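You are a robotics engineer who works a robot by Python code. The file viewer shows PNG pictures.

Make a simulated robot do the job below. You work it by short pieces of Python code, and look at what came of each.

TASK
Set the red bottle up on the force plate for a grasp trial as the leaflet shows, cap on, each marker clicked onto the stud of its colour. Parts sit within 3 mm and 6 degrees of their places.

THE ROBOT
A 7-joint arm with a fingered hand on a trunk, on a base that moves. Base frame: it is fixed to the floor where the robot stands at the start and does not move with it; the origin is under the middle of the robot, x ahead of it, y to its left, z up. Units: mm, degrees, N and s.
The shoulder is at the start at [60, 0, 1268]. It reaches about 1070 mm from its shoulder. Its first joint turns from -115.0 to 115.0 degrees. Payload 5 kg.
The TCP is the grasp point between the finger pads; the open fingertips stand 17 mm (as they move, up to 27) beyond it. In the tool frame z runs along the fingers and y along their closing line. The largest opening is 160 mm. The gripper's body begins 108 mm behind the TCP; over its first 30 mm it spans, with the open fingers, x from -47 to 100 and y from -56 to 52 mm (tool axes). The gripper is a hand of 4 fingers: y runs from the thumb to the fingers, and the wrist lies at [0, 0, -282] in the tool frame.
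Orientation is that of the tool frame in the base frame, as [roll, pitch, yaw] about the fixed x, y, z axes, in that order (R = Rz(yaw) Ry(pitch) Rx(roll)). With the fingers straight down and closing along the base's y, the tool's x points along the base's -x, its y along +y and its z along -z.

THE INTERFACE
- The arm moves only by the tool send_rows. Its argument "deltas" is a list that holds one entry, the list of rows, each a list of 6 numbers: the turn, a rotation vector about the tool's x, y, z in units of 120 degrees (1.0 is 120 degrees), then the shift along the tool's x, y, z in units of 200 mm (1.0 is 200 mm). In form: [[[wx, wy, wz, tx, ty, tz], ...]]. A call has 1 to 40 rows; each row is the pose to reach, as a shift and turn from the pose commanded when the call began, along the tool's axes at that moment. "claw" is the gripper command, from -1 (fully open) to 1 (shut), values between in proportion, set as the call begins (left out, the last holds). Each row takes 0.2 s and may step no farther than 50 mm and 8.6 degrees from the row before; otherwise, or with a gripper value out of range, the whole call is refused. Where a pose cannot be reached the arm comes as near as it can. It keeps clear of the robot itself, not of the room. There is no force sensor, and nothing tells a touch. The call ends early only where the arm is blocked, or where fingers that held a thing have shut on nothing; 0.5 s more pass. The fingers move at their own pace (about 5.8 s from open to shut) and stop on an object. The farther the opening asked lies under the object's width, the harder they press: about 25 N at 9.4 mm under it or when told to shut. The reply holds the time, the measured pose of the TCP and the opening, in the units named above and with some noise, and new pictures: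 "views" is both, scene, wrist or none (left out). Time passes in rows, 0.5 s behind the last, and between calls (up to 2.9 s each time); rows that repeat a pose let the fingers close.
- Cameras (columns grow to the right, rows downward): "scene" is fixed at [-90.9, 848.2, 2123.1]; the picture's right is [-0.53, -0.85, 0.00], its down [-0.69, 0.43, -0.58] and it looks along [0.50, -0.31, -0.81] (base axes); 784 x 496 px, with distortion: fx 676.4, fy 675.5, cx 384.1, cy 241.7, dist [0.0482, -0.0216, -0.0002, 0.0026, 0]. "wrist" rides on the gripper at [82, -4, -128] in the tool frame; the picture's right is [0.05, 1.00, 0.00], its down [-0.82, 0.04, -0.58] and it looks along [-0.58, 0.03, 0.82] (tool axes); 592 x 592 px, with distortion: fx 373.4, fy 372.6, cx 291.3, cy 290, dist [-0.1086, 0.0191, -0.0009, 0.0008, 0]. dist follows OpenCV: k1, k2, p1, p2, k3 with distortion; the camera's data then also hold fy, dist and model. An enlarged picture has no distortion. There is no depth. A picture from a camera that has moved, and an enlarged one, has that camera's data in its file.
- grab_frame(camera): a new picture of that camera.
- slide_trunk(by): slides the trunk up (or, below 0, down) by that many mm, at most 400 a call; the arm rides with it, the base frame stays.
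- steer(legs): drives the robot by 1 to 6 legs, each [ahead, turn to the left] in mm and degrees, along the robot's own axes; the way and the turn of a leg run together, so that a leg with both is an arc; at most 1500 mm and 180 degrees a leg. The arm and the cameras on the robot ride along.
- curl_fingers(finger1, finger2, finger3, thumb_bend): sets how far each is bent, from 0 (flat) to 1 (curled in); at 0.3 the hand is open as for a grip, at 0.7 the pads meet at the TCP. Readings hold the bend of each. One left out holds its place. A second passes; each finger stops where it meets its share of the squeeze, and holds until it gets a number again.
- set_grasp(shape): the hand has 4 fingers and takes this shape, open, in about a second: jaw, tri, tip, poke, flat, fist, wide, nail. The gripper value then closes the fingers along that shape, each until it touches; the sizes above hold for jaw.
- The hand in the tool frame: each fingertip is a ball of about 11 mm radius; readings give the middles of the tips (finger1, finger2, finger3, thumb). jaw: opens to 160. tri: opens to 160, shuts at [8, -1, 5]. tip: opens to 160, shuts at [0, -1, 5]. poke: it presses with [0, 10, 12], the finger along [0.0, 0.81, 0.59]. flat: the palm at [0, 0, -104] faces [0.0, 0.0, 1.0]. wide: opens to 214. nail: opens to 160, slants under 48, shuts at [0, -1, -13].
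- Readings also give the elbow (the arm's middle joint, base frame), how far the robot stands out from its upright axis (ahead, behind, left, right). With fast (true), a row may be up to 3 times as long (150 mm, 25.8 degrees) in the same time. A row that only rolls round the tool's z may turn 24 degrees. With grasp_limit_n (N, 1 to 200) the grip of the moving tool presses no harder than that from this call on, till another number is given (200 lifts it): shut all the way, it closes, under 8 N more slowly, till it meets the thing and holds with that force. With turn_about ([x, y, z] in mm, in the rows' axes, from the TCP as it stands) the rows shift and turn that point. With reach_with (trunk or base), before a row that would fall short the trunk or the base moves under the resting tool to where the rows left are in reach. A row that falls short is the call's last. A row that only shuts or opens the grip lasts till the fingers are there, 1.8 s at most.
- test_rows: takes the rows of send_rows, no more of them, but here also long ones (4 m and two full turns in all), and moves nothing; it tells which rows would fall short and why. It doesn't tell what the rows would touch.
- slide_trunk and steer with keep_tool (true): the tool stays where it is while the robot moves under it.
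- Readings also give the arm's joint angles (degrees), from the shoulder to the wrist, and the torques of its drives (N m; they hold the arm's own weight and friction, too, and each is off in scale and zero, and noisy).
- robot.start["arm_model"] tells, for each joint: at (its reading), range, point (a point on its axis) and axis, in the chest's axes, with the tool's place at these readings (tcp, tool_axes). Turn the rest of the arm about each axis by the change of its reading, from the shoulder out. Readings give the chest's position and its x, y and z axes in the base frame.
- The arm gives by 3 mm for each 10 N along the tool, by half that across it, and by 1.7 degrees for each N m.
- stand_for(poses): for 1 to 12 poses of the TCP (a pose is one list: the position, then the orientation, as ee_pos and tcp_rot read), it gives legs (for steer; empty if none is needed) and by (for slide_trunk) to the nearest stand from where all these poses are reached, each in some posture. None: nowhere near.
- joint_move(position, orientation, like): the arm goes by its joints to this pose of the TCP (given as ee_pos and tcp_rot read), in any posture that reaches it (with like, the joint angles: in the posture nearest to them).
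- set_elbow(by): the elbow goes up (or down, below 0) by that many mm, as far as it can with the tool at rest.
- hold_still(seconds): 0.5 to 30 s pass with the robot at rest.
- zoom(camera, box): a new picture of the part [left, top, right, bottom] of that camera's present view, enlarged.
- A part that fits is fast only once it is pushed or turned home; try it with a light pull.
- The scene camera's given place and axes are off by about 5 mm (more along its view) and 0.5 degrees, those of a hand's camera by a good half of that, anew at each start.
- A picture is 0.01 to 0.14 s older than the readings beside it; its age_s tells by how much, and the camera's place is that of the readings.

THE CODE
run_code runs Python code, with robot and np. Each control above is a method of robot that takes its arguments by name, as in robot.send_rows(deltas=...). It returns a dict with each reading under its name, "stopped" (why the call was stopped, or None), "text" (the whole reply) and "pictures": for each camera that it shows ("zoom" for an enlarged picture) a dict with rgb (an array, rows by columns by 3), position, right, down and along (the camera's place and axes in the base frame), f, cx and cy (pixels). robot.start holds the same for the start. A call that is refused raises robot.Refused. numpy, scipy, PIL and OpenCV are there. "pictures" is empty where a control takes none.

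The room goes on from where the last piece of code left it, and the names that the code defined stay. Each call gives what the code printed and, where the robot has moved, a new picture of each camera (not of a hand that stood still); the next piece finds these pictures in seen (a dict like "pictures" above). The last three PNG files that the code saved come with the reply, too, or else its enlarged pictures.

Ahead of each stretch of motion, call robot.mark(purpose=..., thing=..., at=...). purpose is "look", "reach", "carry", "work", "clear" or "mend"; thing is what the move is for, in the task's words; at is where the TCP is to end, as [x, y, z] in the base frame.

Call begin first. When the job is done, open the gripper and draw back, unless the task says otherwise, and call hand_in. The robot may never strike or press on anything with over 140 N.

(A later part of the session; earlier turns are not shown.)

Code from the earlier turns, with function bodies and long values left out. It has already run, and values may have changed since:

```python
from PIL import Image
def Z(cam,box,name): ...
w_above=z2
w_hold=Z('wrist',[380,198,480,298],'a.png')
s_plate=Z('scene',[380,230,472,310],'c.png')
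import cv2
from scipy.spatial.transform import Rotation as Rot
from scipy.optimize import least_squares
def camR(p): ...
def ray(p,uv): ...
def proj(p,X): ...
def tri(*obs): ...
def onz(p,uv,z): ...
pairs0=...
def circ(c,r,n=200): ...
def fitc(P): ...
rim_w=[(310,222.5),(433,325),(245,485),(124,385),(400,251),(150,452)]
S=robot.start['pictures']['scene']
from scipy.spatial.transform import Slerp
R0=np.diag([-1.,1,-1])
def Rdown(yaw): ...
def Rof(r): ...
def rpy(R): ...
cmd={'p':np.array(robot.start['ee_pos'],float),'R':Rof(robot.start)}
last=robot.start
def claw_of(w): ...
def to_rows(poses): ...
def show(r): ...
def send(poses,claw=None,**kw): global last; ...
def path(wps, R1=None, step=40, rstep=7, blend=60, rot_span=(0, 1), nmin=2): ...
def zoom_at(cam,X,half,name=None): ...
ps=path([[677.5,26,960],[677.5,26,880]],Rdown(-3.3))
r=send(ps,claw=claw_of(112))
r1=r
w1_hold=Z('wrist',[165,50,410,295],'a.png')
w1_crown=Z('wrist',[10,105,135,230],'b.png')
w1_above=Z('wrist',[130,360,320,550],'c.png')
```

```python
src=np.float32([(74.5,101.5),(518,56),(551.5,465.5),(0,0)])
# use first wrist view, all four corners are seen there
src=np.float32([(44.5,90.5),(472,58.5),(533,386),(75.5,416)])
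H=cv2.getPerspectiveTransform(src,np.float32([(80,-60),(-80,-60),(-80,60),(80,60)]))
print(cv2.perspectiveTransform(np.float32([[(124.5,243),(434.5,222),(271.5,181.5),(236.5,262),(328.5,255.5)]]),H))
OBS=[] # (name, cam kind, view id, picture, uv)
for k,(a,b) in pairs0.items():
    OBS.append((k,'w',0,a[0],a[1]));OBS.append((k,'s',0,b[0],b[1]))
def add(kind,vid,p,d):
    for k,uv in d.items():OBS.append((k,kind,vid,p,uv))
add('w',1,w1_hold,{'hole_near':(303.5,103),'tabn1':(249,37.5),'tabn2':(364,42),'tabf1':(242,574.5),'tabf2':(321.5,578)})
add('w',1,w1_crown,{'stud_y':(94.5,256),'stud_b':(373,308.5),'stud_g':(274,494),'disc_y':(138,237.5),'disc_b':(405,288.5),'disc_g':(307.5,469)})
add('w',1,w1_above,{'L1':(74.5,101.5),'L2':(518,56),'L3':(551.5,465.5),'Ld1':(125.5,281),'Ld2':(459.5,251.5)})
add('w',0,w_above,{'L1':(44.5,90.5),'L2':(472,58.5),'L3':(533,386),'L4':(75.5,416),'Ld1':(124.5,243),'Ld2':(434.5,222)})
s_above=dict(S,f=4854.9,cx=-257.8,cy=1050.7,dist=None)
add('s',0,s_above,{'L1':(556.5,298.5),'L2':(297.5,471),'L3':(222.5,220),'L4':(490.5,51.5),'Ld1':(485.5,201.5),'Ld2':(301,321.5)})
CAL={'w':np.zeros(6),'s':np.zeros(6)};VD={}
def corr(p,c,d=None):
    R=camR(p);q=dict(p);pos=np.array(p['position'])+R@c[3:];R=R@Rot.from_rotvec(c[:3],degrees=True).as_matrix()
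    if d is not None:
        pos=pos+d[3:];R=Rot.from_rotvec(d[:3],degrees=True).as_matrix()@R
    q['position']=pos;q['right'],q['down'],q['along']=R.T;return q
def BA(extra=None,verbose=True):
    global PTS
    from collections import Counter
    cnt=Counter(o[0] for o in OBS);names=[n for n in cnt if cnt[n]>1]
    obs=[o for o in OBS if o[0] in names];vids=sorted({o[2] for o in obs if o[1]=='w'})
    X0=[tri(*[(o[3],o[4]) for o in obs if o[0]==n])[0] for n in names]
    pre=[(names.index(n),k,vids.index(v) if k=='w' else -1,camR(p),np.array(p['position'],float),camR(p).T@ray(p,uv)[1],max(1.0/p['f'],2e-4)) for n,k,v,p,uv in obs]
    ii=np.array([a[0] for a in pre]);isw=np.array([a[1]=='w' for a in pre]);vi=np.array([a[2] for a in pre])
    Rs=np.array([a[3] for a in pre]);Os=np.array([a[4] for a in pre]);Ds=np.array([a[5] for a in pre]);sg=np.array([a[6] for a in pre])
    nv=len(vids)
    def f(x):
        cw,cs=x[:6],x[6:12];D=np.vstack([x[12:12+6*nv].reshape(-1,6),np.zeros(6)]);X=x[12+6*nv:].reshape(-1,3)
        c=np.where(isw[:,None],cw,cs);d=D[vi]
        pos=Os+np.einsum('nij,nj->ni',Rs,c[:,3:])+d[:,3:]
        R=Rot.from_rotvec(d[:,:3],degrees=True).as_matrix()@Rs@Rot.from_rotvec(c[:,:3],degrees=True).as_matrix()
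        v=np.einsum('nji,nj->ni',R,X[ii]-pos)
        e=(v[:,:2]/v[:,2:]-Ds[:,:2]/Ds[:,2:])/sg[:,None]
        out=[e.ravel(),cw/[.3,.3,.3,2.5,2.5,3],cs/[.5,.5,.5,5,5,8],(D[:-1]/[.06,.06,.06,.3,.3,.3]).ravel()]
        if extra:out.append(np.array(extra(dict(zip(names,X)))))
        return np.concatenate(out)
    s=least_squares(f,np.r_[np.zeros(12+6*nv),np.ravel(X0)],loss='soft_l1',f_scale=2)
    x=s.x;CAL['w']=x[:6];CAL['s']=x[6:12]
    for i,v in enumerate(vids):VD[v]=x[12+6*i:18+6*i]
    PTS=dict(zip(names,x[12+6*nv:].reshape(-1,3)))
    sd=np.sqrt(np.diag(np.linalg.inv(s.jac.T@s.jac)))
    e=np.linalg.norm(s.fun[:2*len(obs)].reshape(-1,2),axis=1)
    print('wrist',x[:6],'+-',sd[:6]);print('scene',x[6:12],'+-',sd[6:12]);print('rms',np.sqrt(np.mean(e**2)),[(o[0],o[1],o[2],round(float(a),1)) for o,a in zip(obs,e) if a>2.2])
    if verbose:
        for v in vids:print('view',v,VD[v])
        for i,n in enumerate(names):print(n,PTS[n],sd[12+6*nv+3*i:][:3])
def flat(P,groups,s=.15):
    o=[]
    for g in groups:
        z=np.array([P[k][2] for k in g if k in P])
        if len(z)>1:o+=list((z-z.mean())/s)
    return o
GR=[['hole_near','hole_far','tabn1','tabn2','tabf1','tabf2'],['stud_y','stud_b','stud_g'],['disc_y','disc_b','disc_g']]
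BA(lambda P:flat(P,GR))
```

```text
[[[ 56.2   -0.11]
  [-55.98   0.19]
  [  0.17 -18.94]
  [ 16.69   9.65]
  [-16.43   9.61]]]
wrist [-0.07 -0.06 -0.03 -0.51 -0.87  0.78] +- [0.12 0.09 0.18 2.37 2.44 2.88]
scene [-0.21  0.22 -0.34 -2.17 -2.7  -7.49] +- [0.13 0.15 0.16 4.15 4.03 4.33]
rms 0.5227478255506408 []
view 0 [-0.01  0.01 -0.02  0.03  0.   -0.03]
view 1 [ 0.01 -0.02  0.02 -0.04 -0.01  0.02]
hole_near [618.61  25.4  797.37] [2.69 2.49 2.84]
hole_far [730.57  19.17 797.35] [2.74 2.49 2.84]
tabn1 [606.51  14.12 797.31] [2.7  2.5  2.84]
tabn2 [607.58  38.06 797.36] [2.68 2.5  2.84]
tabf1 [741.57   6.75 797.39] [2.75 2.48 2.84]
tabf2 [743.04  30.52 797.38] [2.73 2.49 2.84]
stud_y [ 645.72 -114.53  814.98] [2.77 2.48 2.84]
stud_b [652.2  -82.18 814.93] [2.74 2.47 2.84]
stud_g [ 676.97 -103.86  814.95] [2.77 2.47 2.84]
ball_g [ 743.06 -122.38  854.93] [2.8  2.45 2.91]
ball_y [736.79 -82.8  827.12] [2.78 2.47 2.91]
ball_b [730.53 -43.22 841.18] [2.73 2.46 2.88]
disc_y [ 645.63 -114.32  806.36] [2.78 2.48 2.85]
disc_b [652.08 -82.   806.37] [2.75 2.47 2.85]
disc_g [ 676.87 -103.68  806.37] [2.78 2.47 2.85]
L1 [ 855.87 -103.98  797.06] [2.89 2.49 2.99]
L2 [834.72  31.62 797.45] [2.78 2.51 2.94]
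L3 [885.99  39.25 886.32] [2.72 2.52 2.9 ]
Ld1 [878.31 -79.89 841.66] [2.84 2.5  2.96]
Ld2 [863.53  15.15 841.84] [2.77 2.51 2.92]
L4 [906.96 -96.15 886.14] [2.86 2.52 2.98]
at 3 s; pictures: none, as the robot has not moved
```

```python
robot.mark(purpose='reach',thing='orange holder',at=[674.2,23.7,813])
r=send(path([[674.2,23.7,813]],Rdown(-3.3),step=20),claw=claw_of(92))
r2=r
w2_hold=zoom_at('wrist',[668,22,808],190,'a.png')
s2=zoom_at('scene',[674,22,820],42,'b.png')
w2_tab=zoom_at('wrist',PTS['hole_near'],60,'c.png')
```

```text
t 4.6 pos [674.0, 25.1, 814.5] rot [-180.0, -0.2, 177.0] gap 89.0 stopped None
   err [-0.2  1.4  1.5] [0.01 0.2  0.3 ] tips [[30.8, 55.4, 6.5], [-1.3, 55.2, 5.8], [-30.0, 55.6, 5.6], [-0.1, -56.6, 3.9]]
   q [-8.3, 64.7, -8.8, 82.2, 4.0, 39.9, -104.6] tau [0.01, -31.72, -1.64, -9.32, 0.11, -0.19, 0.09]
at 5 s; pictures: scene, wrist, a.png, b.png, c.png
```

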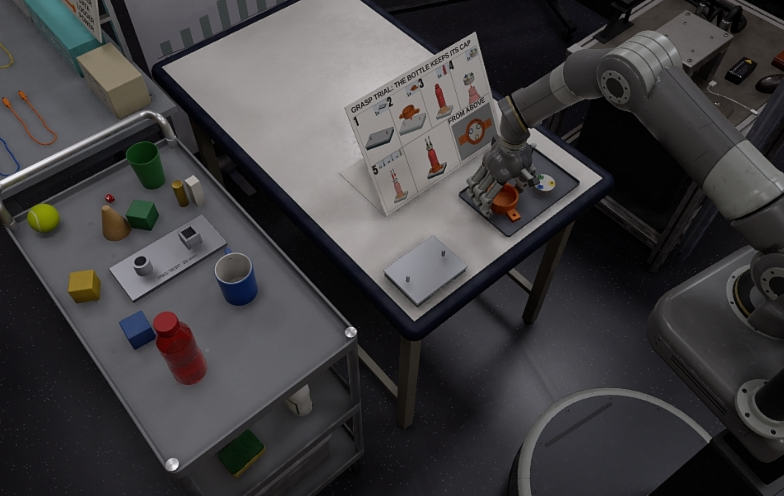

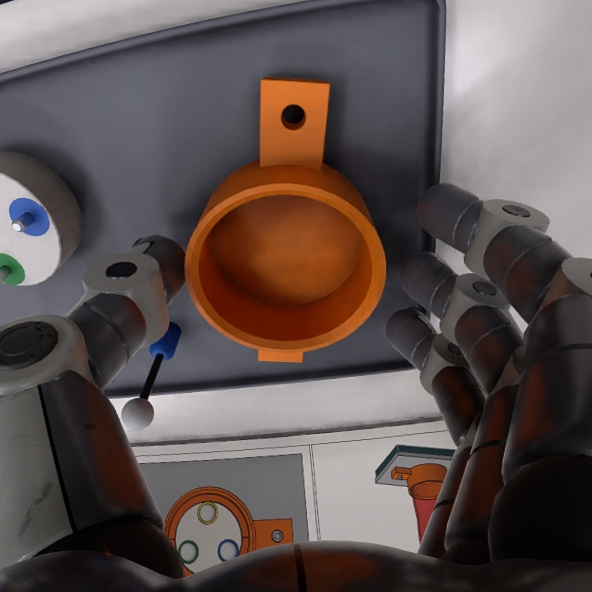

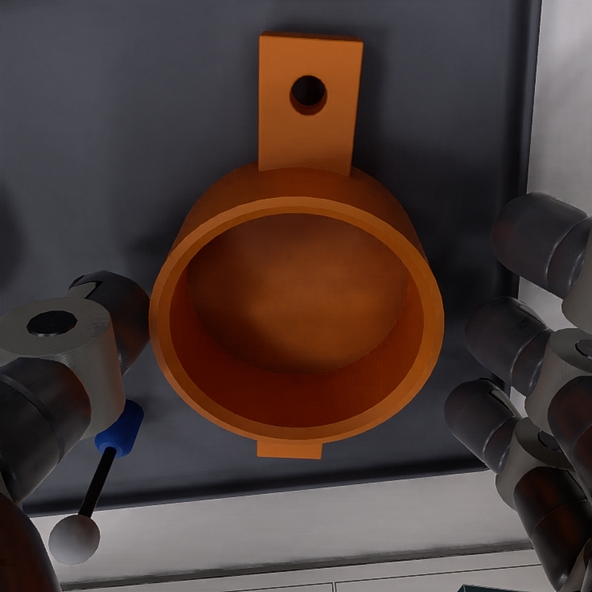

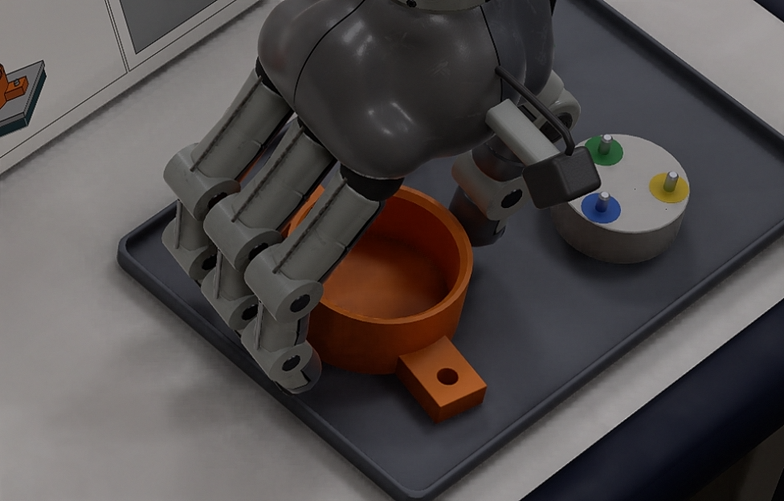

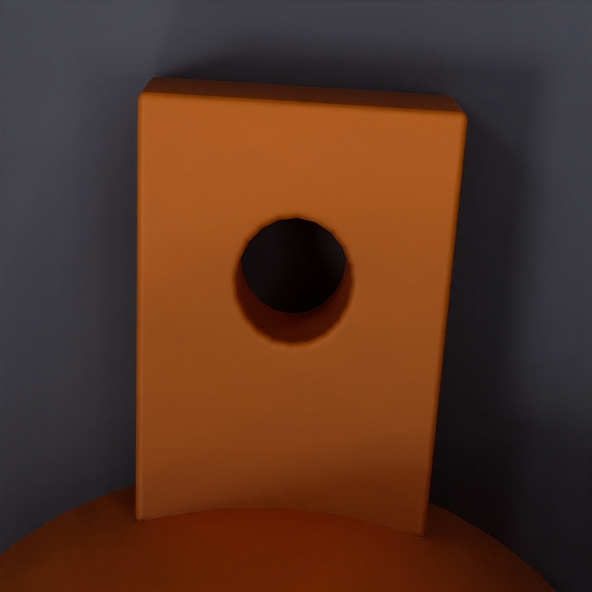

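```python
add('w',2,w2_tab,{'hole_near':(294,281.5),'tabn1':(138,93),'tabn2':(467.5,114)})
add('w',2,w2_hold,{'tabf1':(257.5,456.5),'tabf2':(322,459),'ball_b':(74.5,538.5)})
w2_cr=zoom_at('wrist',PTS['stud_b'],50,'a.png')
w2_L=zoom_at('wrist',PTS['L2']*.5+PTS['Ld2']*.5,70,'b.png')
BA(lambda P:flat(P,GR))
robot.mark(purpose='reach',thing='orange holder',at=cmd['p'].tolist())
r=send([(cmd['p'],cmd['R'])],claw=claw_of(45))
```

```text
wrist [ 0.05 -0.1  -0.12 -0.56 -0.79  0.52] +- [0.12 0.09 0.18 2.37 2.43 2.85]
scene [-0.24  0.31 -0.49 -2.61 -2.23 -5.63] +- [0.13 0.15 0.16 4.18 3.97 4.17]
rms 0.5841547687356082 [('tabn1', 'w', 1, 2.7)]
view 0 [-0.01  0.01 -0.01  0.02  0.   -0.  ]
view 1 [-0.02  0.04  0.01 -0.89 -0.34 -0.09]
view 2 [ 0.03 -0.06  0.    0.76  0.32  0.09]
hole_near [617.1   24.56 797.42] [2.67 2.44 2.79]
hole_far [728.74  18.42 797.39] [2.72 2.45 2.8 ]
tabn1 [604.67  13.23 797.38] [2.67 2.45 2.79]
tabn2 [605.96  37.15 797.41] [2.66 2.44 2.79]
tabf1 [739.75   6.04 797.43] [2.73 2.44 2.8 ]
tabf2 [741.15  29.81 797.41] [2.72 2.45 2.8 ]
stud_y [ 644.26 -115.22  815.3 ] [2.75 2.44 2.8 ]
stud_b [650.7  -82.86 815.23] [2.72 2.43 2.8 ]
stud_g [ 675.45 -104.49  815.26] [2.75 2.43 2.8 ]
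ball_g [ 741.54 -122.84  855.03] [2.77 2.43 2.87]
ball_y [735.18 -83.37 827.2 ] [2.76 2.44 2.86]
ball_b [728.92 -43.83 841.12] [2.71 2.43 2.81]
disc_y [ 644.14 -115.03  806.7 ] [2.76 2.44 2.8 ]
disc_b [650.55 -82.69 806.69] [2.73 2.43 2.8 ]
disc_g [ 675.32 -104.32  806.69] [2.75 2.43 2.81]
L1 [ 854.05 -104.43  796.95] [2.87 2.48 2.93]
L2 [832.79  30.97 797.14] [2.77 2.49 2.89]
L3 [884.2   38.81 885.73] [2.72 2.51 2.86]
Ld1 [876.56 -80.26 841.38] [2.82 2.49 2.9 ]
Ld2 [861.69  14.64 841.42] [2.76 2.49 2.87]
L4 [905.28 -96.39 885.8 ] [2.84 2.52 2.93]
t 5.8 pos [674.2, 25.4, 814.5] rot [179.9, -0.1, 176.5] gap 64.9 stopped None
   err [0.  1.7 1.5] [ 0.11  0.09 -0.2 ] tips [[30.3, 39.0, 6.1], [-0.2, 48.6, 5.9], [-29.9, 37.3, 6.0], [-0.2, -45.4, 4.3]]
   q [-8.3, 64.7, -8.8, 82.3, 4.2, 39.8, -104.3] tau [-0.67, -31.3, -1.66, -10.25, 0.0, -0.16, 0.03]
at 6 s; pictures: scene, wrist, a.png, b.png
```

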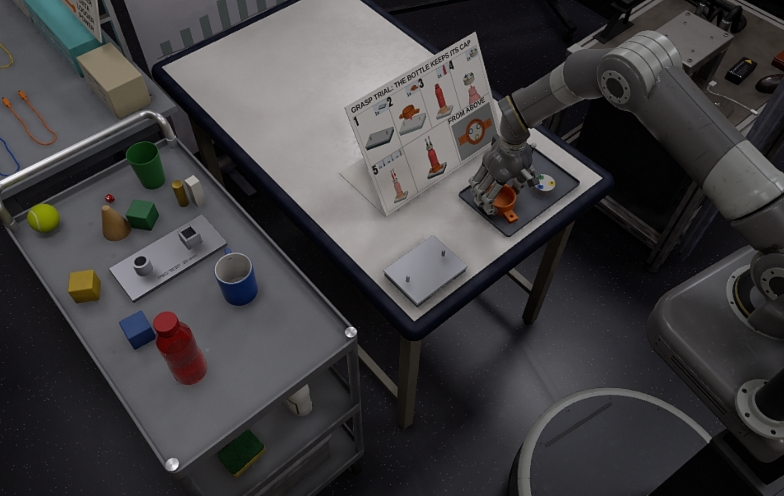

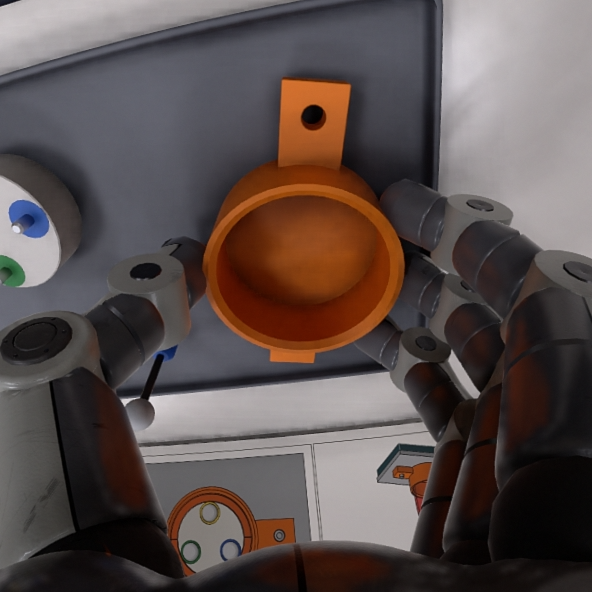

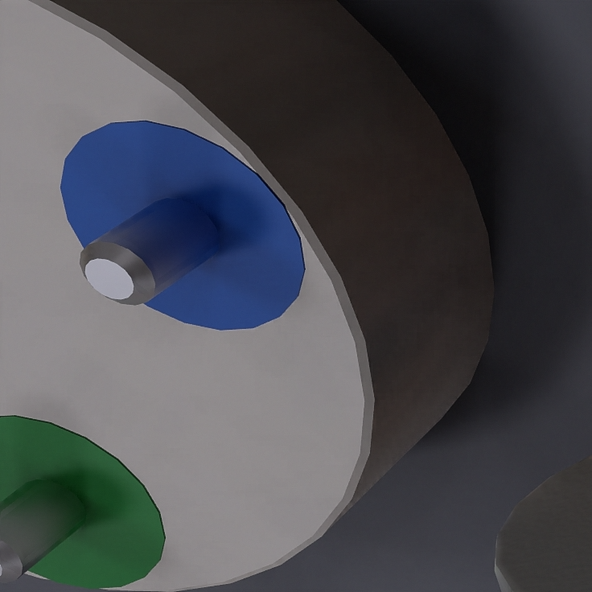

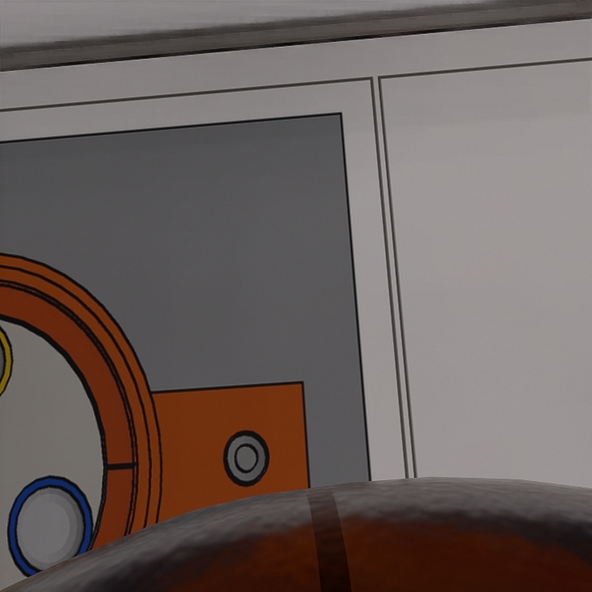

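```python
r3=r
add('w',2,w2_cr,{'stud_b':(109,279),'disc_b':(183,226.5)})
add('w',2,w2_L,{'L2':(341.5,113.5),'Ld2':(246.5,458)})
import inspect
consts=BA.__code__.co_consts
def BA(extra=None,verbose=True,vs=(.12,.12,.12,.7,.7,.7)):
    global PTS
    from collections import Counter
    cnt=Counter(o[0] for o in OBS);names=[n for n in cnt if len({(o[1],o[2] if o[1]=='w' else 0) for o in OBS if o[0]==n})>1]
    obs=[o for o in OBS if o[0] in names];vids=sorted({o[2] for o in obs if o[1]=='w'})
    X0=[tri(*[(corr(o[3],CAL[o[1]]),o[4]) for o in obs if o[0]==n])[0] for n in names]
    pre=[(names.index(n),k,vids.index(v) if k=='w' else -1,camR(p),np.array(p['position'],float),camR(p).T@ray(p,uv)[1],max(0.8/p['f'],1.5e-4)) for n,k,v,p,uv in obs]
    ii=np.array([a[0] for a in pre]);isw=np.array([a[1]=='w' for a in pre]);vi=np.array([a[2] for a in pre])
    Rs=np.array([a[3] for a in pre]);Os=np.array([a[4] for a in pre]);Ds=np.array([a[5] for a in pre]);sg=np.array([a[6] for a in pre])
    nv=len(vids)
    def f(x):
        cw,cs=x[:6],x[6:12];D=np.vstack([x[12:12+6*nv].reshape(-1,6),np.zeros(6)]);X=x[12+6*nv:].reshape(-1,3)
        c=np.where(isw[:,None],cw,cs);d=D[vi]
        pos=Os+np.einsum('nij,nj->ni',Rs,c[:,3:])+d[:,3:]
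        R=Rot.from_rotvec(d[:,:3],degrees=True).as_matrix()@Rs@Rot.from_rotvec(c[:,:3],degrees=True).as_matrix()
        v=np.einsum('nji,nj->ni',R,X[ii]-pos)
        e=(v[:,:2]/v[:,2:]-Ds[:,:2]/Ds[:,2:])/sg[:,None]
        out=[e.ravel(),cw/[.3,.3,.3,2.5,2.5,3],cs/[.5,.5,.5,5,5,8],(D[:-1]/np.array(vs)).ravel()]
        if extra:out.append(np.array(extra(dict(zip(names,X),_cw=cw))))
        return np.concatenate(out)
    s=least_squares(f,np.r_[CAL['w'],CAL['s'],np.zeros(6*nv),np.ravel(X0)],loss='soft_l1',f_scale=2)
    x=s.x;CAL['w']=x[:6];CAL['s']=x[6:12]
    for i,v in enumerate(vids):VD[v]=x[12+6*i:18+6*i]
    PTS=dict(zip(names,x[12+6*nv:].reshape(-1,3)))
    sd=np.sqrt(np.diag(np.linalg.inv(s.jac.T@s.jac)))
    e=np.linalg.norm(s.fun[:2*len(obs)].reshape(-1,2),axis=1)
    print('wrist',x[:6],'+-',sd[:6]);print('scene',x[6:12],'+-',sd[6:12]);print('rms',np.sqrt(np.mean(e**2)),[(o[0],o[1],o[2],round(float(a),1)) for o,a in zip(obs,e) if a>2.2])
    for v in vids:print('view',v,VD[v])
    for i,n in enumerate(names):
        if verbose is True or (verbose and any(n.startswith(k) for k in verbose)):print(n,PTS[n],sd[12+6*nv+3*i:][:3])
BA(lambda P:flat(P,GR))
def intool(p,r):
    # camera data of a wrist picture in the tool frame, with the mount correction
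    q=dict(p);R=Rof(robot.start);W=robot.start['pictures']['wrist']
    q['position']=R.T@(W['position']-np.array(robot.start['ee_pos']))
    q['right'],q['down'],q['along']=(R.T@camR(W)).T
    return corr(q,CAL['w'])
w3_hold=zoom_at('wrist',[668,27,808],170,'a.png')
w3_tab=zoom_at('wrist',PTS['hole_near']+[0,7,0],60,'b.png')
sp=corr(s_plate,CAL['s'])
for z in (798,802,806):
    C=[onz(sp,u,z) for u in [(436,30),(652.5,225),(338,462),(124.5,252.5)]]
    D=[onz(sp,u,z+17) for u in [(502,130),(278.5,292)]]
    print(z,np.mean(C,0),np.array([np.linalg.norm(C[i]-C[i-1]) for i in range(4)]),D,np.mean(D,0),np.linalg.norm(D[0]-D[1]),np.degrees(np.arctan2(*(D[0]-D[1])[1::-1])))
for z in (819,821,823):print(z,fitc([onz(corr(w_hold,CAL['w'],VD[0]),u,z) for u in rim_w]),fitc([onz(corr(w2_hold,CAL['w'],VD[2]),u,z) for u in [(297,197),(444,318),(295,441),(149,318)]]))
```

```text
wrist [-0.06 -0.03 -0.12 -0.19 -0.84  0.76] +- [0.13 0.13 0.19 2.36 2.42 2.88]
scene [-0.26  0.24 -0.45 -1.48 -3.15 -6.24] +- [0.12 0.15 0.18 4.07 3.87 4.61]
rms 0.6881523908924081 [('tabn1', 'w', 1, 2.9)]
view 0 [-0.05  0.06 -0.04  0.02  0.07 -0.13]
view 1 [ 0.01  0.02  0.03 -0.97 -0.53 -0.04]
view 2 [ 0.02 -0.1   0.02  0.88  0.42  0.11]
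hole_near [617.62  25.16 797.62] [2.73 2.52 2.88]
hole_far [729.29  19.11 797.57] [2.8  2.56 2.89]
tabn1 [605.22  13.86 797.56] [2.73 2.52 2.88]
tabn2 [606.49  37.72 797.59] [2.72 2.52 2.88]
tabf1 [740.27   6.73 797.63] [2.82 2.56 2.89]
tabf2 [741.68  30.49 797.6 ] [2.8  2.56 2.89]
stud_y [ 644.8  -114.47  815.36] [2.81 2.53 2.89]
stud_b [651.27 -82.18 815.33] [2.79 2.51 2.89]
stud_g [ 675.96 -103.77  815.32] [2.82 2.52 2.9 ]
ball_g [ 742.01 -122.15  855.18] [2.85 2.53 2.93]
ball_y [735.69 -82.67 827.36] [2.84 2.54 2.93]
ball_b [729.43 -43.15 841.26] [2.79 2.53 2.89]
disc_y [ 644.72 -114.31  806.69] [2.82 2.53 2.9 ]
disc_b [651.03 -82.01 806.67] [2.79 2.52 2.9 ]
disc_g [ 675.88 -103.63  806.69] [2.82 2.53 2.9 ]
L1 [ 854.62 -103.67  797.19] [3.   2.63 3.01]
L2 [833.32  31.69 797.48] [2.88 2.63 2.95]
L3 [884.6   39.47 886.19] [2.84 2.64 2.91]
Ld1 [877.03 -79.54 841.7 ] [2.95 2.63 2.97]
Ld2 [862.17  15.33 841.79] [2.87 2.63 2.93]
L4 [905.71 -95.7  886.11] [2.97 2.66 2.97]
798 [599.23 301.12 798.  ] [159.86 119.56 159.92 119.05] [array([609.26, 244.4 , 815.  ]), array([591.83, 355.98, 815.  ])] [600.54 300.19 815.  ] 112.93331254392781 -81.11994192834811
802 [597.15 302.77 802.  ] [159.38 119.2  159.44 118.7 ] [array([607.13, 246.24, 819.  ]), array([589.75, 357.48, 819.  ])] [598.44 301.86 819.  ] 112.58979179494817 -81.11994192834807
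806 [595.08 304.42 806.  ] [158.9  118.84 158.96 118.34] [array([605.  , 248.08, 823.  ]), array([587.67, 358.98, 823.  ])] [596.34 303.53 823.  ] 112.24627104596844 -81.11994192834814
819 (array([674.19,  22.57]), np.float64(39.226179973475006), np.float64(0.26265946768880283)) (array([673.16,  22.18]), np.float64(38.557554069436975), np.float64(0.35978384060669777))
821 (array([673.07,  21.65]), np.float64(39.05820971757864), np.float64(0.26153473471555255)) (array([671.83,  22.22]), np.float64(37.919203069613886), np.float64(0.3538273327337852))
823 (array([671.95,  20.73]), np.float64(38.89023946168225), np.float64(0.260410001742226)) (array([670.5 ,  22.26]), np.float64(37.28085206977568), np.float64(0.3478708248608253))
at 6 s; pictures: a.png, b.png
```

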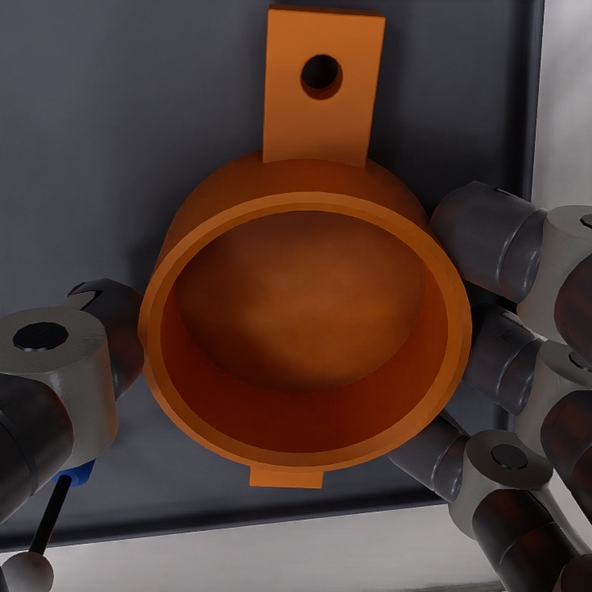

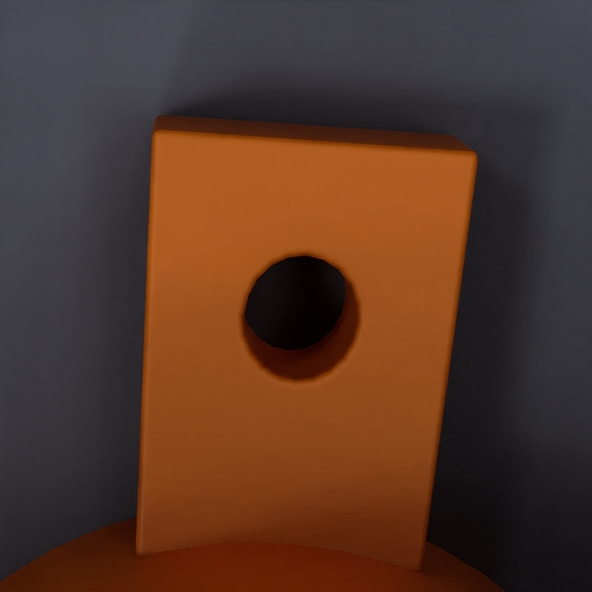

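```python
robot.mark(purpose='carry',thing='orange holder',at=[597,300,834])
ps=path([[674,24,905],[612,215,925],[599,284,893]],Rdown(-81.3),rot_span=(0.12,0.95),step=40,rstep=8)
print(len(ps),robot.test_rows(deltas=[to_rows(ps)])['text'])
r=send(ps)
```

```text
14 every row is in reach
fingertips at the last pose, as now bent (base frame): [[633.0, 320.0, 887.0], [648.0, 292.0, 887.0], [640.0, 260.0, 887.0], [554.0, 277.0, 889.0]]
t 9.1 pos [599.9, 284.6, 893.7] rot [179.8, 0.1, 98.8] gap 64.8 stopped None
   err [0.9 0.6 0.7] [-0.07 -0.21  0.1 ] tips [[30.3, 39.0, 6.1], [-0.2, 48.6, 5.9], [-29.9, 37.3, 6.0], [-0.2, -45.4, 4.3]]
   q [-48.0, 58.7, -29.1, 87.8, 23.8, 50.2, -18.8] tau [-0.37, -29.97, -5.8, -9.65, 0.11, -0.24, -0.02]
at 9 s; pictures: scene, wrist
```

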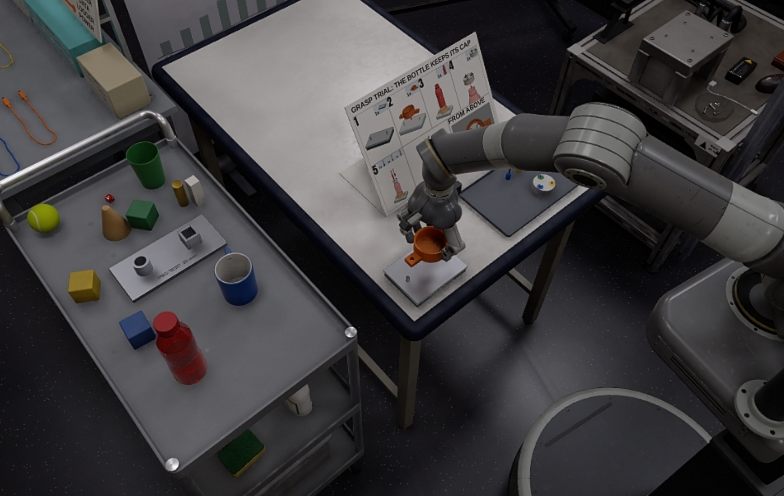

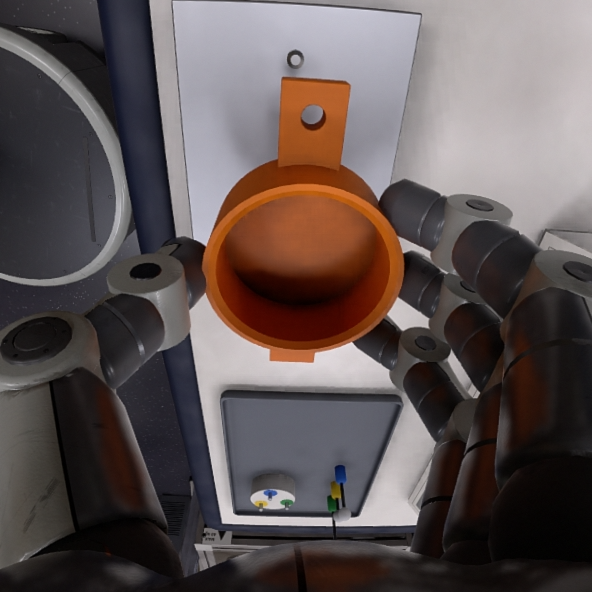

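```python
r4=r
w4_tab=Z('wrist',[255,35,365,145],'a.png')
w4_tray=Z('wrist',[245,435,360,550],'b.png')
s4=Z('scene',[380,220,472,310],'c.png')
```

```text
a.png (592, 592, 3) {'position': array([ 582. ,  365.6, 1020.5]), 'right': array([0.98, 0.2 , 0.  ]), 'down': array([ 0.17, -0.8 ,  0.58]), 'along': array([ 0.12, -0.57, -0.81]), 'f': 1808.6, 'cx': 200.9, 'cy': 1306.8, 'age_s': 0.024}
b.png (592, 592, 3) {'position': array([ 582. ,  365.6, 1020.5]), 'right': array([0.98, 0.2 , 0.  ]), 'down': array([ 0.17, -0.8 ,  0.58]), 'along': array([ 0.12, -0.57, -0.81]), 'f': 1714.9, 'cx': 241.8, 'cy': -679.8, 'age_s': 0.024}
c.png (501, 784, 3) {'position': array([ -90.9,  848.2, 2123.1]), 'right': array([-0.53, -0.85,  0.  ]), 'down': array([-0.69,  0.43, -0.58]), 'along': array([ 0.5 , -0.31, -0.81]), 'f': 3762.7, 'cx': 159.3, 'cy': 120.9, 'age_s': 0.031}
at 9 s; pictures: a.png, b.png, c.png
```

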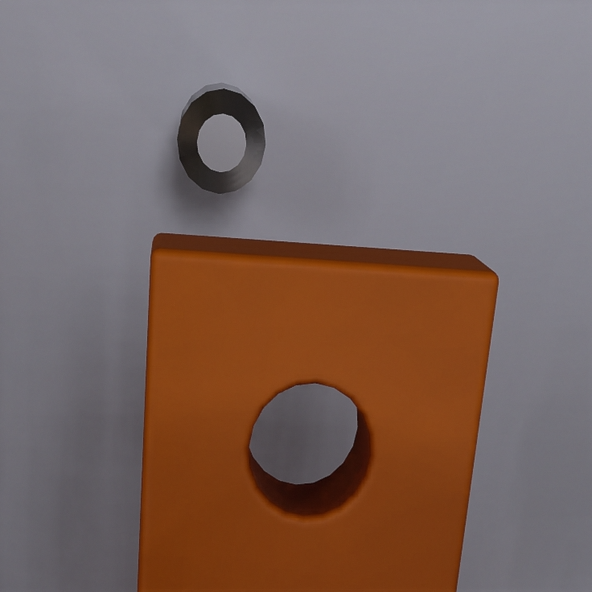

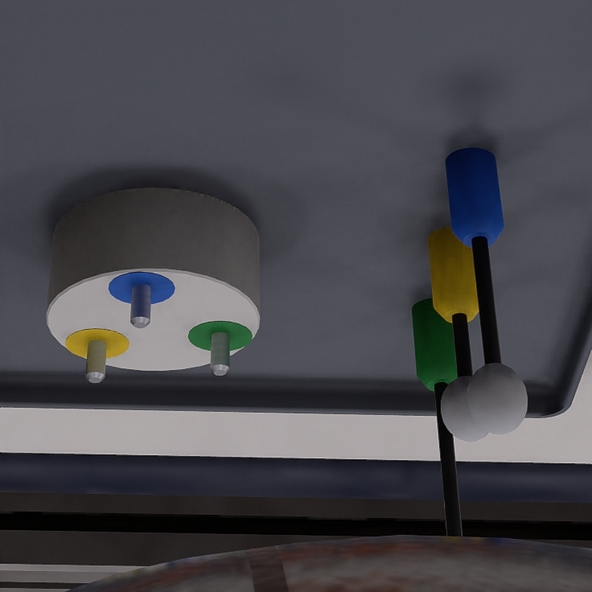

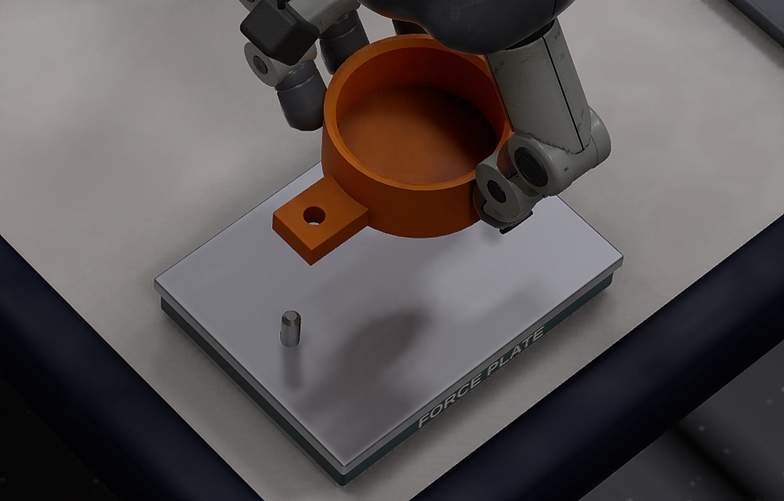

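```python
w4_c1=Z('wrist',[160,0,440,280],'a.png')
w4_far=Z('wrist',[195,165,415,385],'b.png')
w4_c2=Z('wrist',[350,0,450,100],'c.png')
```

```text
a.png (592, 592, 3) {'position': array([ 582. ,  365.6, 1020.5]), 'right': array([0.98, 0.2 , 0.  ]), 'down': array([ 0.17, -0.8 ,  0.58]), 'along': array([ 0.12, -0.57, -0.81]), 'f': 723.4, 'cx': 277.9, 'cy': 611.3, 'age_s': 0.024}
b.png (592, 592, 3) {'position': array([ 582. ,  365.6, 1020.5]), 'right': array([0.98, 0.2 , 0.  ]), 'down': array([ 0.17, -0.8 ,  0.58]), 'along': array([ 0.12, -0.57, -0.81]), 'f': 981.3, 'cx': 258.7, 'cy': 336.7, 'age_s': 0.024}
c.png (592, 592, 3) {'position': array([ 582. ,  365.6, 1020.5]), 'right': array([0.98, 0.2 , 0.  ]), 'down': array([ 0.17, -0.8 ,  0.58]), 'along': array([ 0.12, -0.57, -0.81]), 'f': 1838.7, 'cx': -278.0, 'cy': 1557.9, 'age_s': 0.024}
at 9 s; pictures: a.png, b.png, c.png
```

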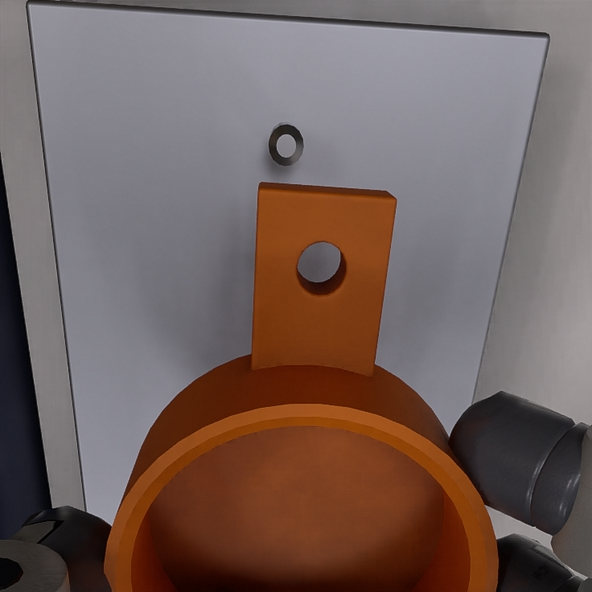

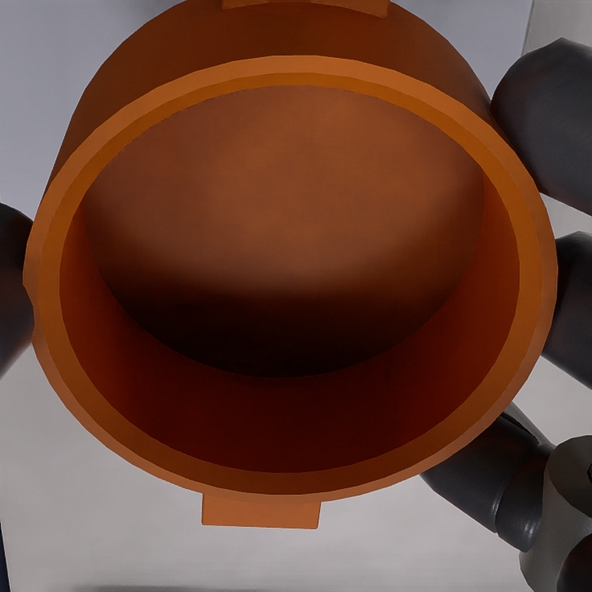

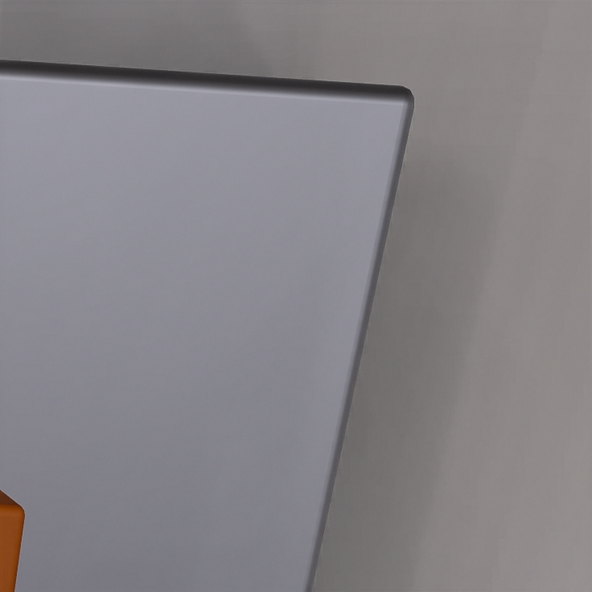

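```python
add('w',4,w4_tab,{'dowL':(221.5,143),'h4_hole':(311,451),'h4_n1':(151,250),'h4_n2':(499,276)})
add('w',4,w4_tray,{'stud_b':(140.5,323.5),'stud_y':(95,378.5),'stud_g':(220.5,372),'disc_b':(141.5,288.5),'disc_y':(97.5,343),'disc_g':(220,336),'ball_b':(496.5,398)})
add('w',4,w4_c1,{'pl_nl':(27,1),'pl_fl':(549.5,33.5)})
add('s',0,s_plate,{'dowL':(278.5,292),'pl_nl':(338,462),'pl_fl':(124.5,252.5)})
add('s',4,s4,{'h4_hole':(314.5,215.5),'h4_n1':(312,250),'h4_n2':(273,211.5)})
GR+= [['pl_nl','pl_fl']]
BA(lambda P:flat(P,GR))
w=lambda p:corr(p,CAL['w'],VD[4])
zt=PTS['h4_hole'][2]
f1,f2=[onz(w(w4_far),u,zt) for u in [(201.5,525),(318.5,528.5)]]
n1,n2=PTS['h4_n1'],PTS['h4_n2']
print(f1,f2,np.linalg.norm(f1-f2),np.linalg.norm(n1-n2),np.linalg.norm((f1+f2-n1-n2)/2),'yaw',np.degrees(np.arctan2(*((f1+f2)/2-PTS['h4_hole'])[1::-1])))
sp=corr(s_plate,CAL['s'])
D=[onz(sp,u,PTS['dowL'][2]) for u in [(502,130),(278.5,292)]]
print(D,np.linalg.norm(D[0]-D[1]),np.degrees(np.arctan2(*(D[0]-D[1])[1::-1])))
zp=PTS['pl_nl'][2]
for a,b in [((27,1),(85,505)),((549.5,33.5),(477,400)),((27,1),(549.5,33.5))]:
    d=onz(w(w4_c1),b,zp)-onz(w(w4_c1),a,zp);print(np.degrees(np.arctan2(d[1],d[0])),np.linalg.norm(d))
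print('hole d',np.linalg.norm(onz(w(w4_tab),(248,451),zt)-onz(w(w4_tab),(375,451),zt)),'dowel d',np.linalg.norm(onz(w(w4_tab),(177,141),PTS['dowL'][2]-2)-onz(w(w4_tab),(265.5,141),PTS['dowL'][2]-2)))
print('tab bottom',tri((w(w4_tab),(155,232)),(corr(s4,CAL['s']),(311,265.5))))
```

```text
wrist [-0.09 -0.07 -0.14 -1.61 -2.23 -0.57] +- [0.1  0.12 0.18 1.19 1.84 2.34]
scene [-0.26  0.28 -0.44 -0.25 -2.98 -5.88] +- [0.11 0.13 0.16 3.59 3.31 4.23]
rms 0.6382825220978381 [('tabn1', 'w', 1, 3.0)]
view 0 [-0.02  0.08 -0.04  0.01  0.18 -0.19]
view 1 [ 0.02  0.02  0.02 -0.95 -0.66 -0.01]
view 2 [ 0.01 -0.1   0.    0.91  0.28  0.17]
view 4 [-0.02  0.03  0.03 -0.01  0.15 -0.05]
hole_near [615.83  23.48 798.15] [0.94 1.21 2.92]
hole_far [727.43  17.41 798.11] [0.95 1.1  2.92]
tabn1 [603.44  12.19 798.09] [0.96 1.23 2.92]
tabn2 [604.71  36.03 798.12] [0.94 1.22 2.92]
tabf1 [738.4    5.03 798.17] [0.97 1.09 2.92]
tabf2 [739.81  28.78 798.14] [0.93 1.08 2.92]
stud_y [ 642.96 -116.09  815.87] [1.11 1.24 2.93]
stud_b [649.43 -83.82 815.84] [1.05 1.2  2.92]
stud_g [ 674.13 -105.4   815.86] [1.08 1.19 2.93]
ball_g [ 740.06 -123.76  855.77] [1.13 1.13 2.96]
ball_y [733.77 -84.31 827.95] [1.08 1.13 2.96]
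ball_b [727.44 -44.79 841.9 ] [0.97 1.09 2.9 ]
disc_y [ 642.89 -115.92  807.23] [1.11 1.25 2.93]
disc_b [649.17 -83.61 807.27] [1.05 1.21 2.93]
disc_g [ 674.02 -105.25  807.25] [1.09 1.2  2.93]
L1 [ 852.57 -105.31  797.91] [1.24 1.13 3.03]
L2 [831.36  29.95 798.1 ] [1.02 1.05 2.98]
L3 [882.6   37.76 886.73] [0.97 1.03 2.94]
Ld1 [874.97 -81.18 842.37] [1.17 1.1  2.99]
Ld2 [860.16  13.61 842.39] [1.01 1.04 2.96]
L4 [903.61 -97.33 886.74] [1.22 1.12 2.99]
dowL [583.76 358.67 827.79] [1.25 1.09 3.12]
h4_hole [593.05 344.07 877.88] [1.21 1.07 3.17]
h4_n1 [579.38 354.04 878.23] [1.2  1.08 3.08]
h4_n2 [602.87 357.47 878.58] [1.27 1.04 3.2 ]
pl_nl [521.61 372.44 808.61] [1.3  1.22 3.05]
pl_fl [638.3  391.29 808.6 ] [1.39 1.07 3.06]
[599.29 219.26 877.88] [623.1  223.23 877.88] 24.1428829382271 23.73675015984775 135.9961803896978 yaw -81.59646354941846
[array([601.07, 248.33, 827.79]), array([583.86, 358.83, 827.79])] 111.83026370420608 -81.14753821683105
-81.0295942234521 125.57447620399738
-80.03812117452601 85.12303034897492
9.174005876819223 118.23888310707322
hole d 9.142646724160025 dowel d 7.9809436301740435
tab bottom (array([579.35, 354.05, 867.03]), [0.11, 0.11])
at 9 s; pictures: none, as the robot has not moved
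```

```python
W0=robot.start['pictures']['wrist']
Rc=R0.T@camR(W0); pc=np.array([82.,-4,-128])
print(Rc.T, R0.T@(W0['position']-np.array([492.6,-187.6,1159.5])))
def tcp_of(p):
    R=camR(p)@Rc.T;return np.array(p['position'])-R@pc,Rot.from_matrix(R@R0.T).as_euler('xyz',degrees=True)
for p,rr in [(W0,robot.start),(w1_hold,r1),(w2_hold,r2),(w3_hold,r3),(w4_tab,r4)]:print(tcp_of(p),rr['ee_pos'],rr['tcp_rot'],rr['chest position'])
Rz=lambda a:Rot.from_euler('z',a,degrees=True).as_matrix()
tgt=PTS['dowL']+Rz(0.6)@(cmd['p']-PTS['h4_hole']);tgt[2]=cmd['p'][2]-34
print(tgt)
robot.mark(purpose='carry',thing='orange holder',at=[tgt[0],tgt[1],835])
r=send(path([tgt+[0,0,8],tgt],Rdown(-80.7),step=12,blend=10))
r5=r
w5_tab=Z('wrist',[255,55,365,165],'a.png')
s5=Z('scene',[380,220,472,310],'b.png')
w5_tray=zoom_at('wrist',PTS['stud_g'],58,'c.png')
print(tcp_of(w5_tab))
```

```text
[[ 0.05  1.   -0.  ]
 [-0.82  0.04 -0.58]
 [-0.58  0.03  0.82]] [  80.7   -4.6 -127.8]
(array([ 493.9, -188.2, 1159.3]), array([0., 0., 0.])) [492.3, -187.8, 1159.0] [180.0, 0.0, -180.0] [-0.5, -0.7, 1269.2]
(array([679.29,  25.95, 878.41]), array([-0.19,  0.26, -3.12])) [679.0, 24.8, 878.6] [-180.0, -0.2, 177.0] [-0.7, -0.6, 1268.7]
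(array([673.94,  23.57, 812.45]), array([-0.23,  0.24, -3.1 ])) [674.0, 25.1, 814.5] [-180.0, -0.2, 177.0] [0.1, -0.2, 1270.1]
(array([675.25,  23.37, 814.28]), array([-0.17,  0.14, -3.6 ])) [674.2, 25.4, 814.5] [179.9, -0.1, 176.5] [0.2, -0.2, 1270.1]
(array([598.63, 284.75, 892.78]), array([  0.04,  -0.2 , -81.22])) [599.9, 284.6, 893.7] [179.8, 0.1, 98.8] [0.9, 0.2, 1268.0]
[590.34 298.67 859.  ]
t 10.5 pos [591.3, 298.7, 860.2] rot [179.8, 0.1, 99.4] gap 64.8 stopped None
   err [0.96 0.03 1.2 ] [-0.07 -0.21  0.1 ] tips [[30.3, 39.0, 6.1], [-0.2, 48.6, 5.9], [-29.9, 37.3, 6.0], [-0.2, -45.4, 4.3]]
   q [-48.9, 62.5, -28.2, 86.4, 26.9, 47.8, -18.5] tau [-0.28, -30.36, -5.83, -9.87, 0.03, -0.11, 0.01]
a.png (592, 592, 3) {'position': array([574.1, 378.2, 987.4]), 'right': array([0.98, 0.21, 0.  ]), 'down': array([ 0.17, -0.8 ,  0.58]), 'along': array([ 0.13, -0.56, -0.82]), 'f': 1841.6, 'cx': 199.7, 'cy': 1216.9, 'age_s': 0.054}
b.png (501, 784, 3) {'position': array([ -90.9,  848.2, 2123.1]), 'right': array([-0.53, -0.85,  0.  ]), 'down': array([-0.69,  0.43, -0.58]), 'along': array([ 0.5 , -0.31, -0.81]), 'f': 3762.7, 'cx': 159.3, 'cy': 120.9, 'age_s': 0.027}
(array([591.31, 297.74, 859.51]), array([ -0.02,  -0.08, -80.68]))
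at 10 s; pictures: scene, wrist, a.png, b.png, c.png
```

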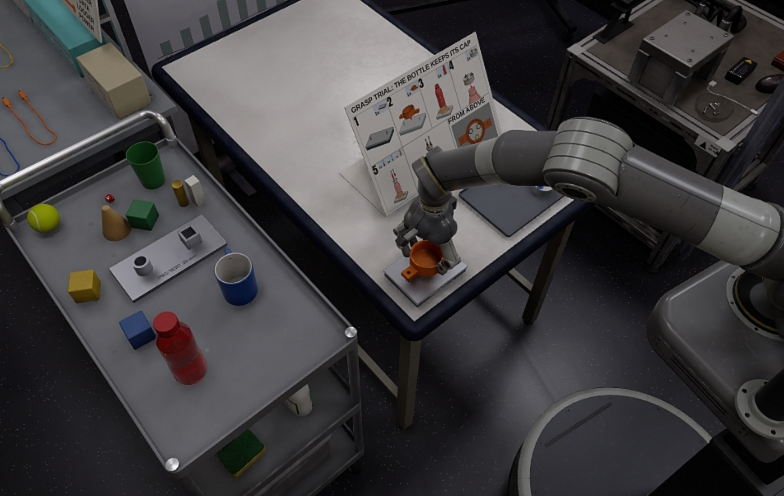

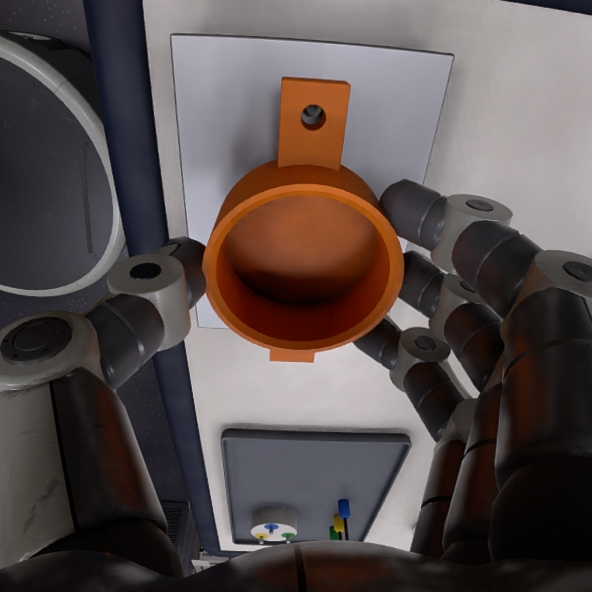

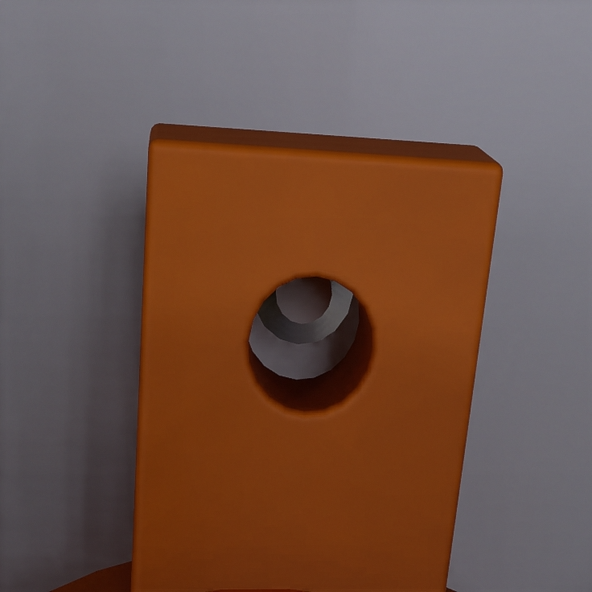

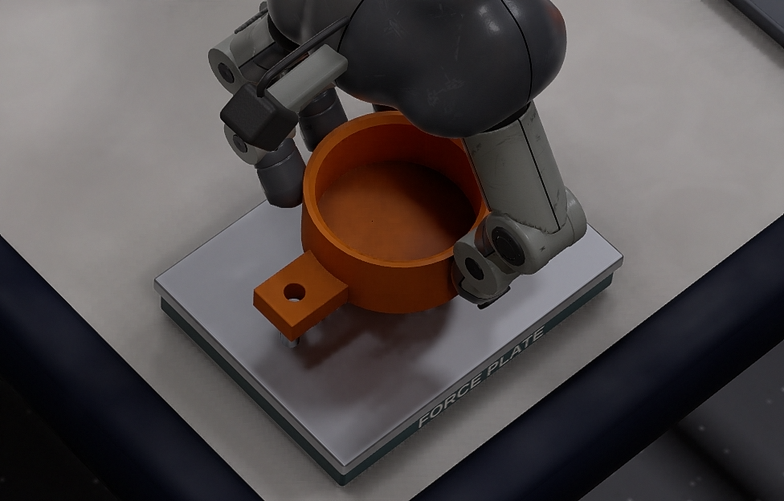

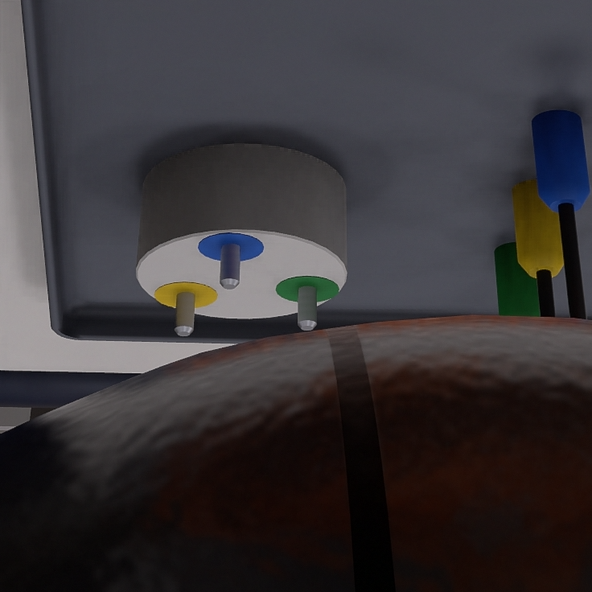

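```python
w5_pl=Z('wrist',[140,20,480,360],'a.png')
q=corr(w5_tab,CAL['w'])
h=onz(q,(311.5,344),878.2-33.5);d=onz(q,(304,292.5),827.8)
print(h,d,d-h)
```

```text
a.png (592, 592, 3) {'position': array([574.1, 378.2, 987.4]), 'right': array([0.98, 0.21, 0.  ]), 'down': array([ 0.17, -0.8 ,  0.58]), 'along': array([ 0.13, -0.56, -0.82]), 'f': 599.2, 'cx': 262.6, 'cy': 473.9, 'age_s': 0.054}
[585.19 357.   844.7 ] [585.26 357.71 827.8 ] [  0.07   0.71 -16.9 ]
at 10 s; pictures: a.png
```

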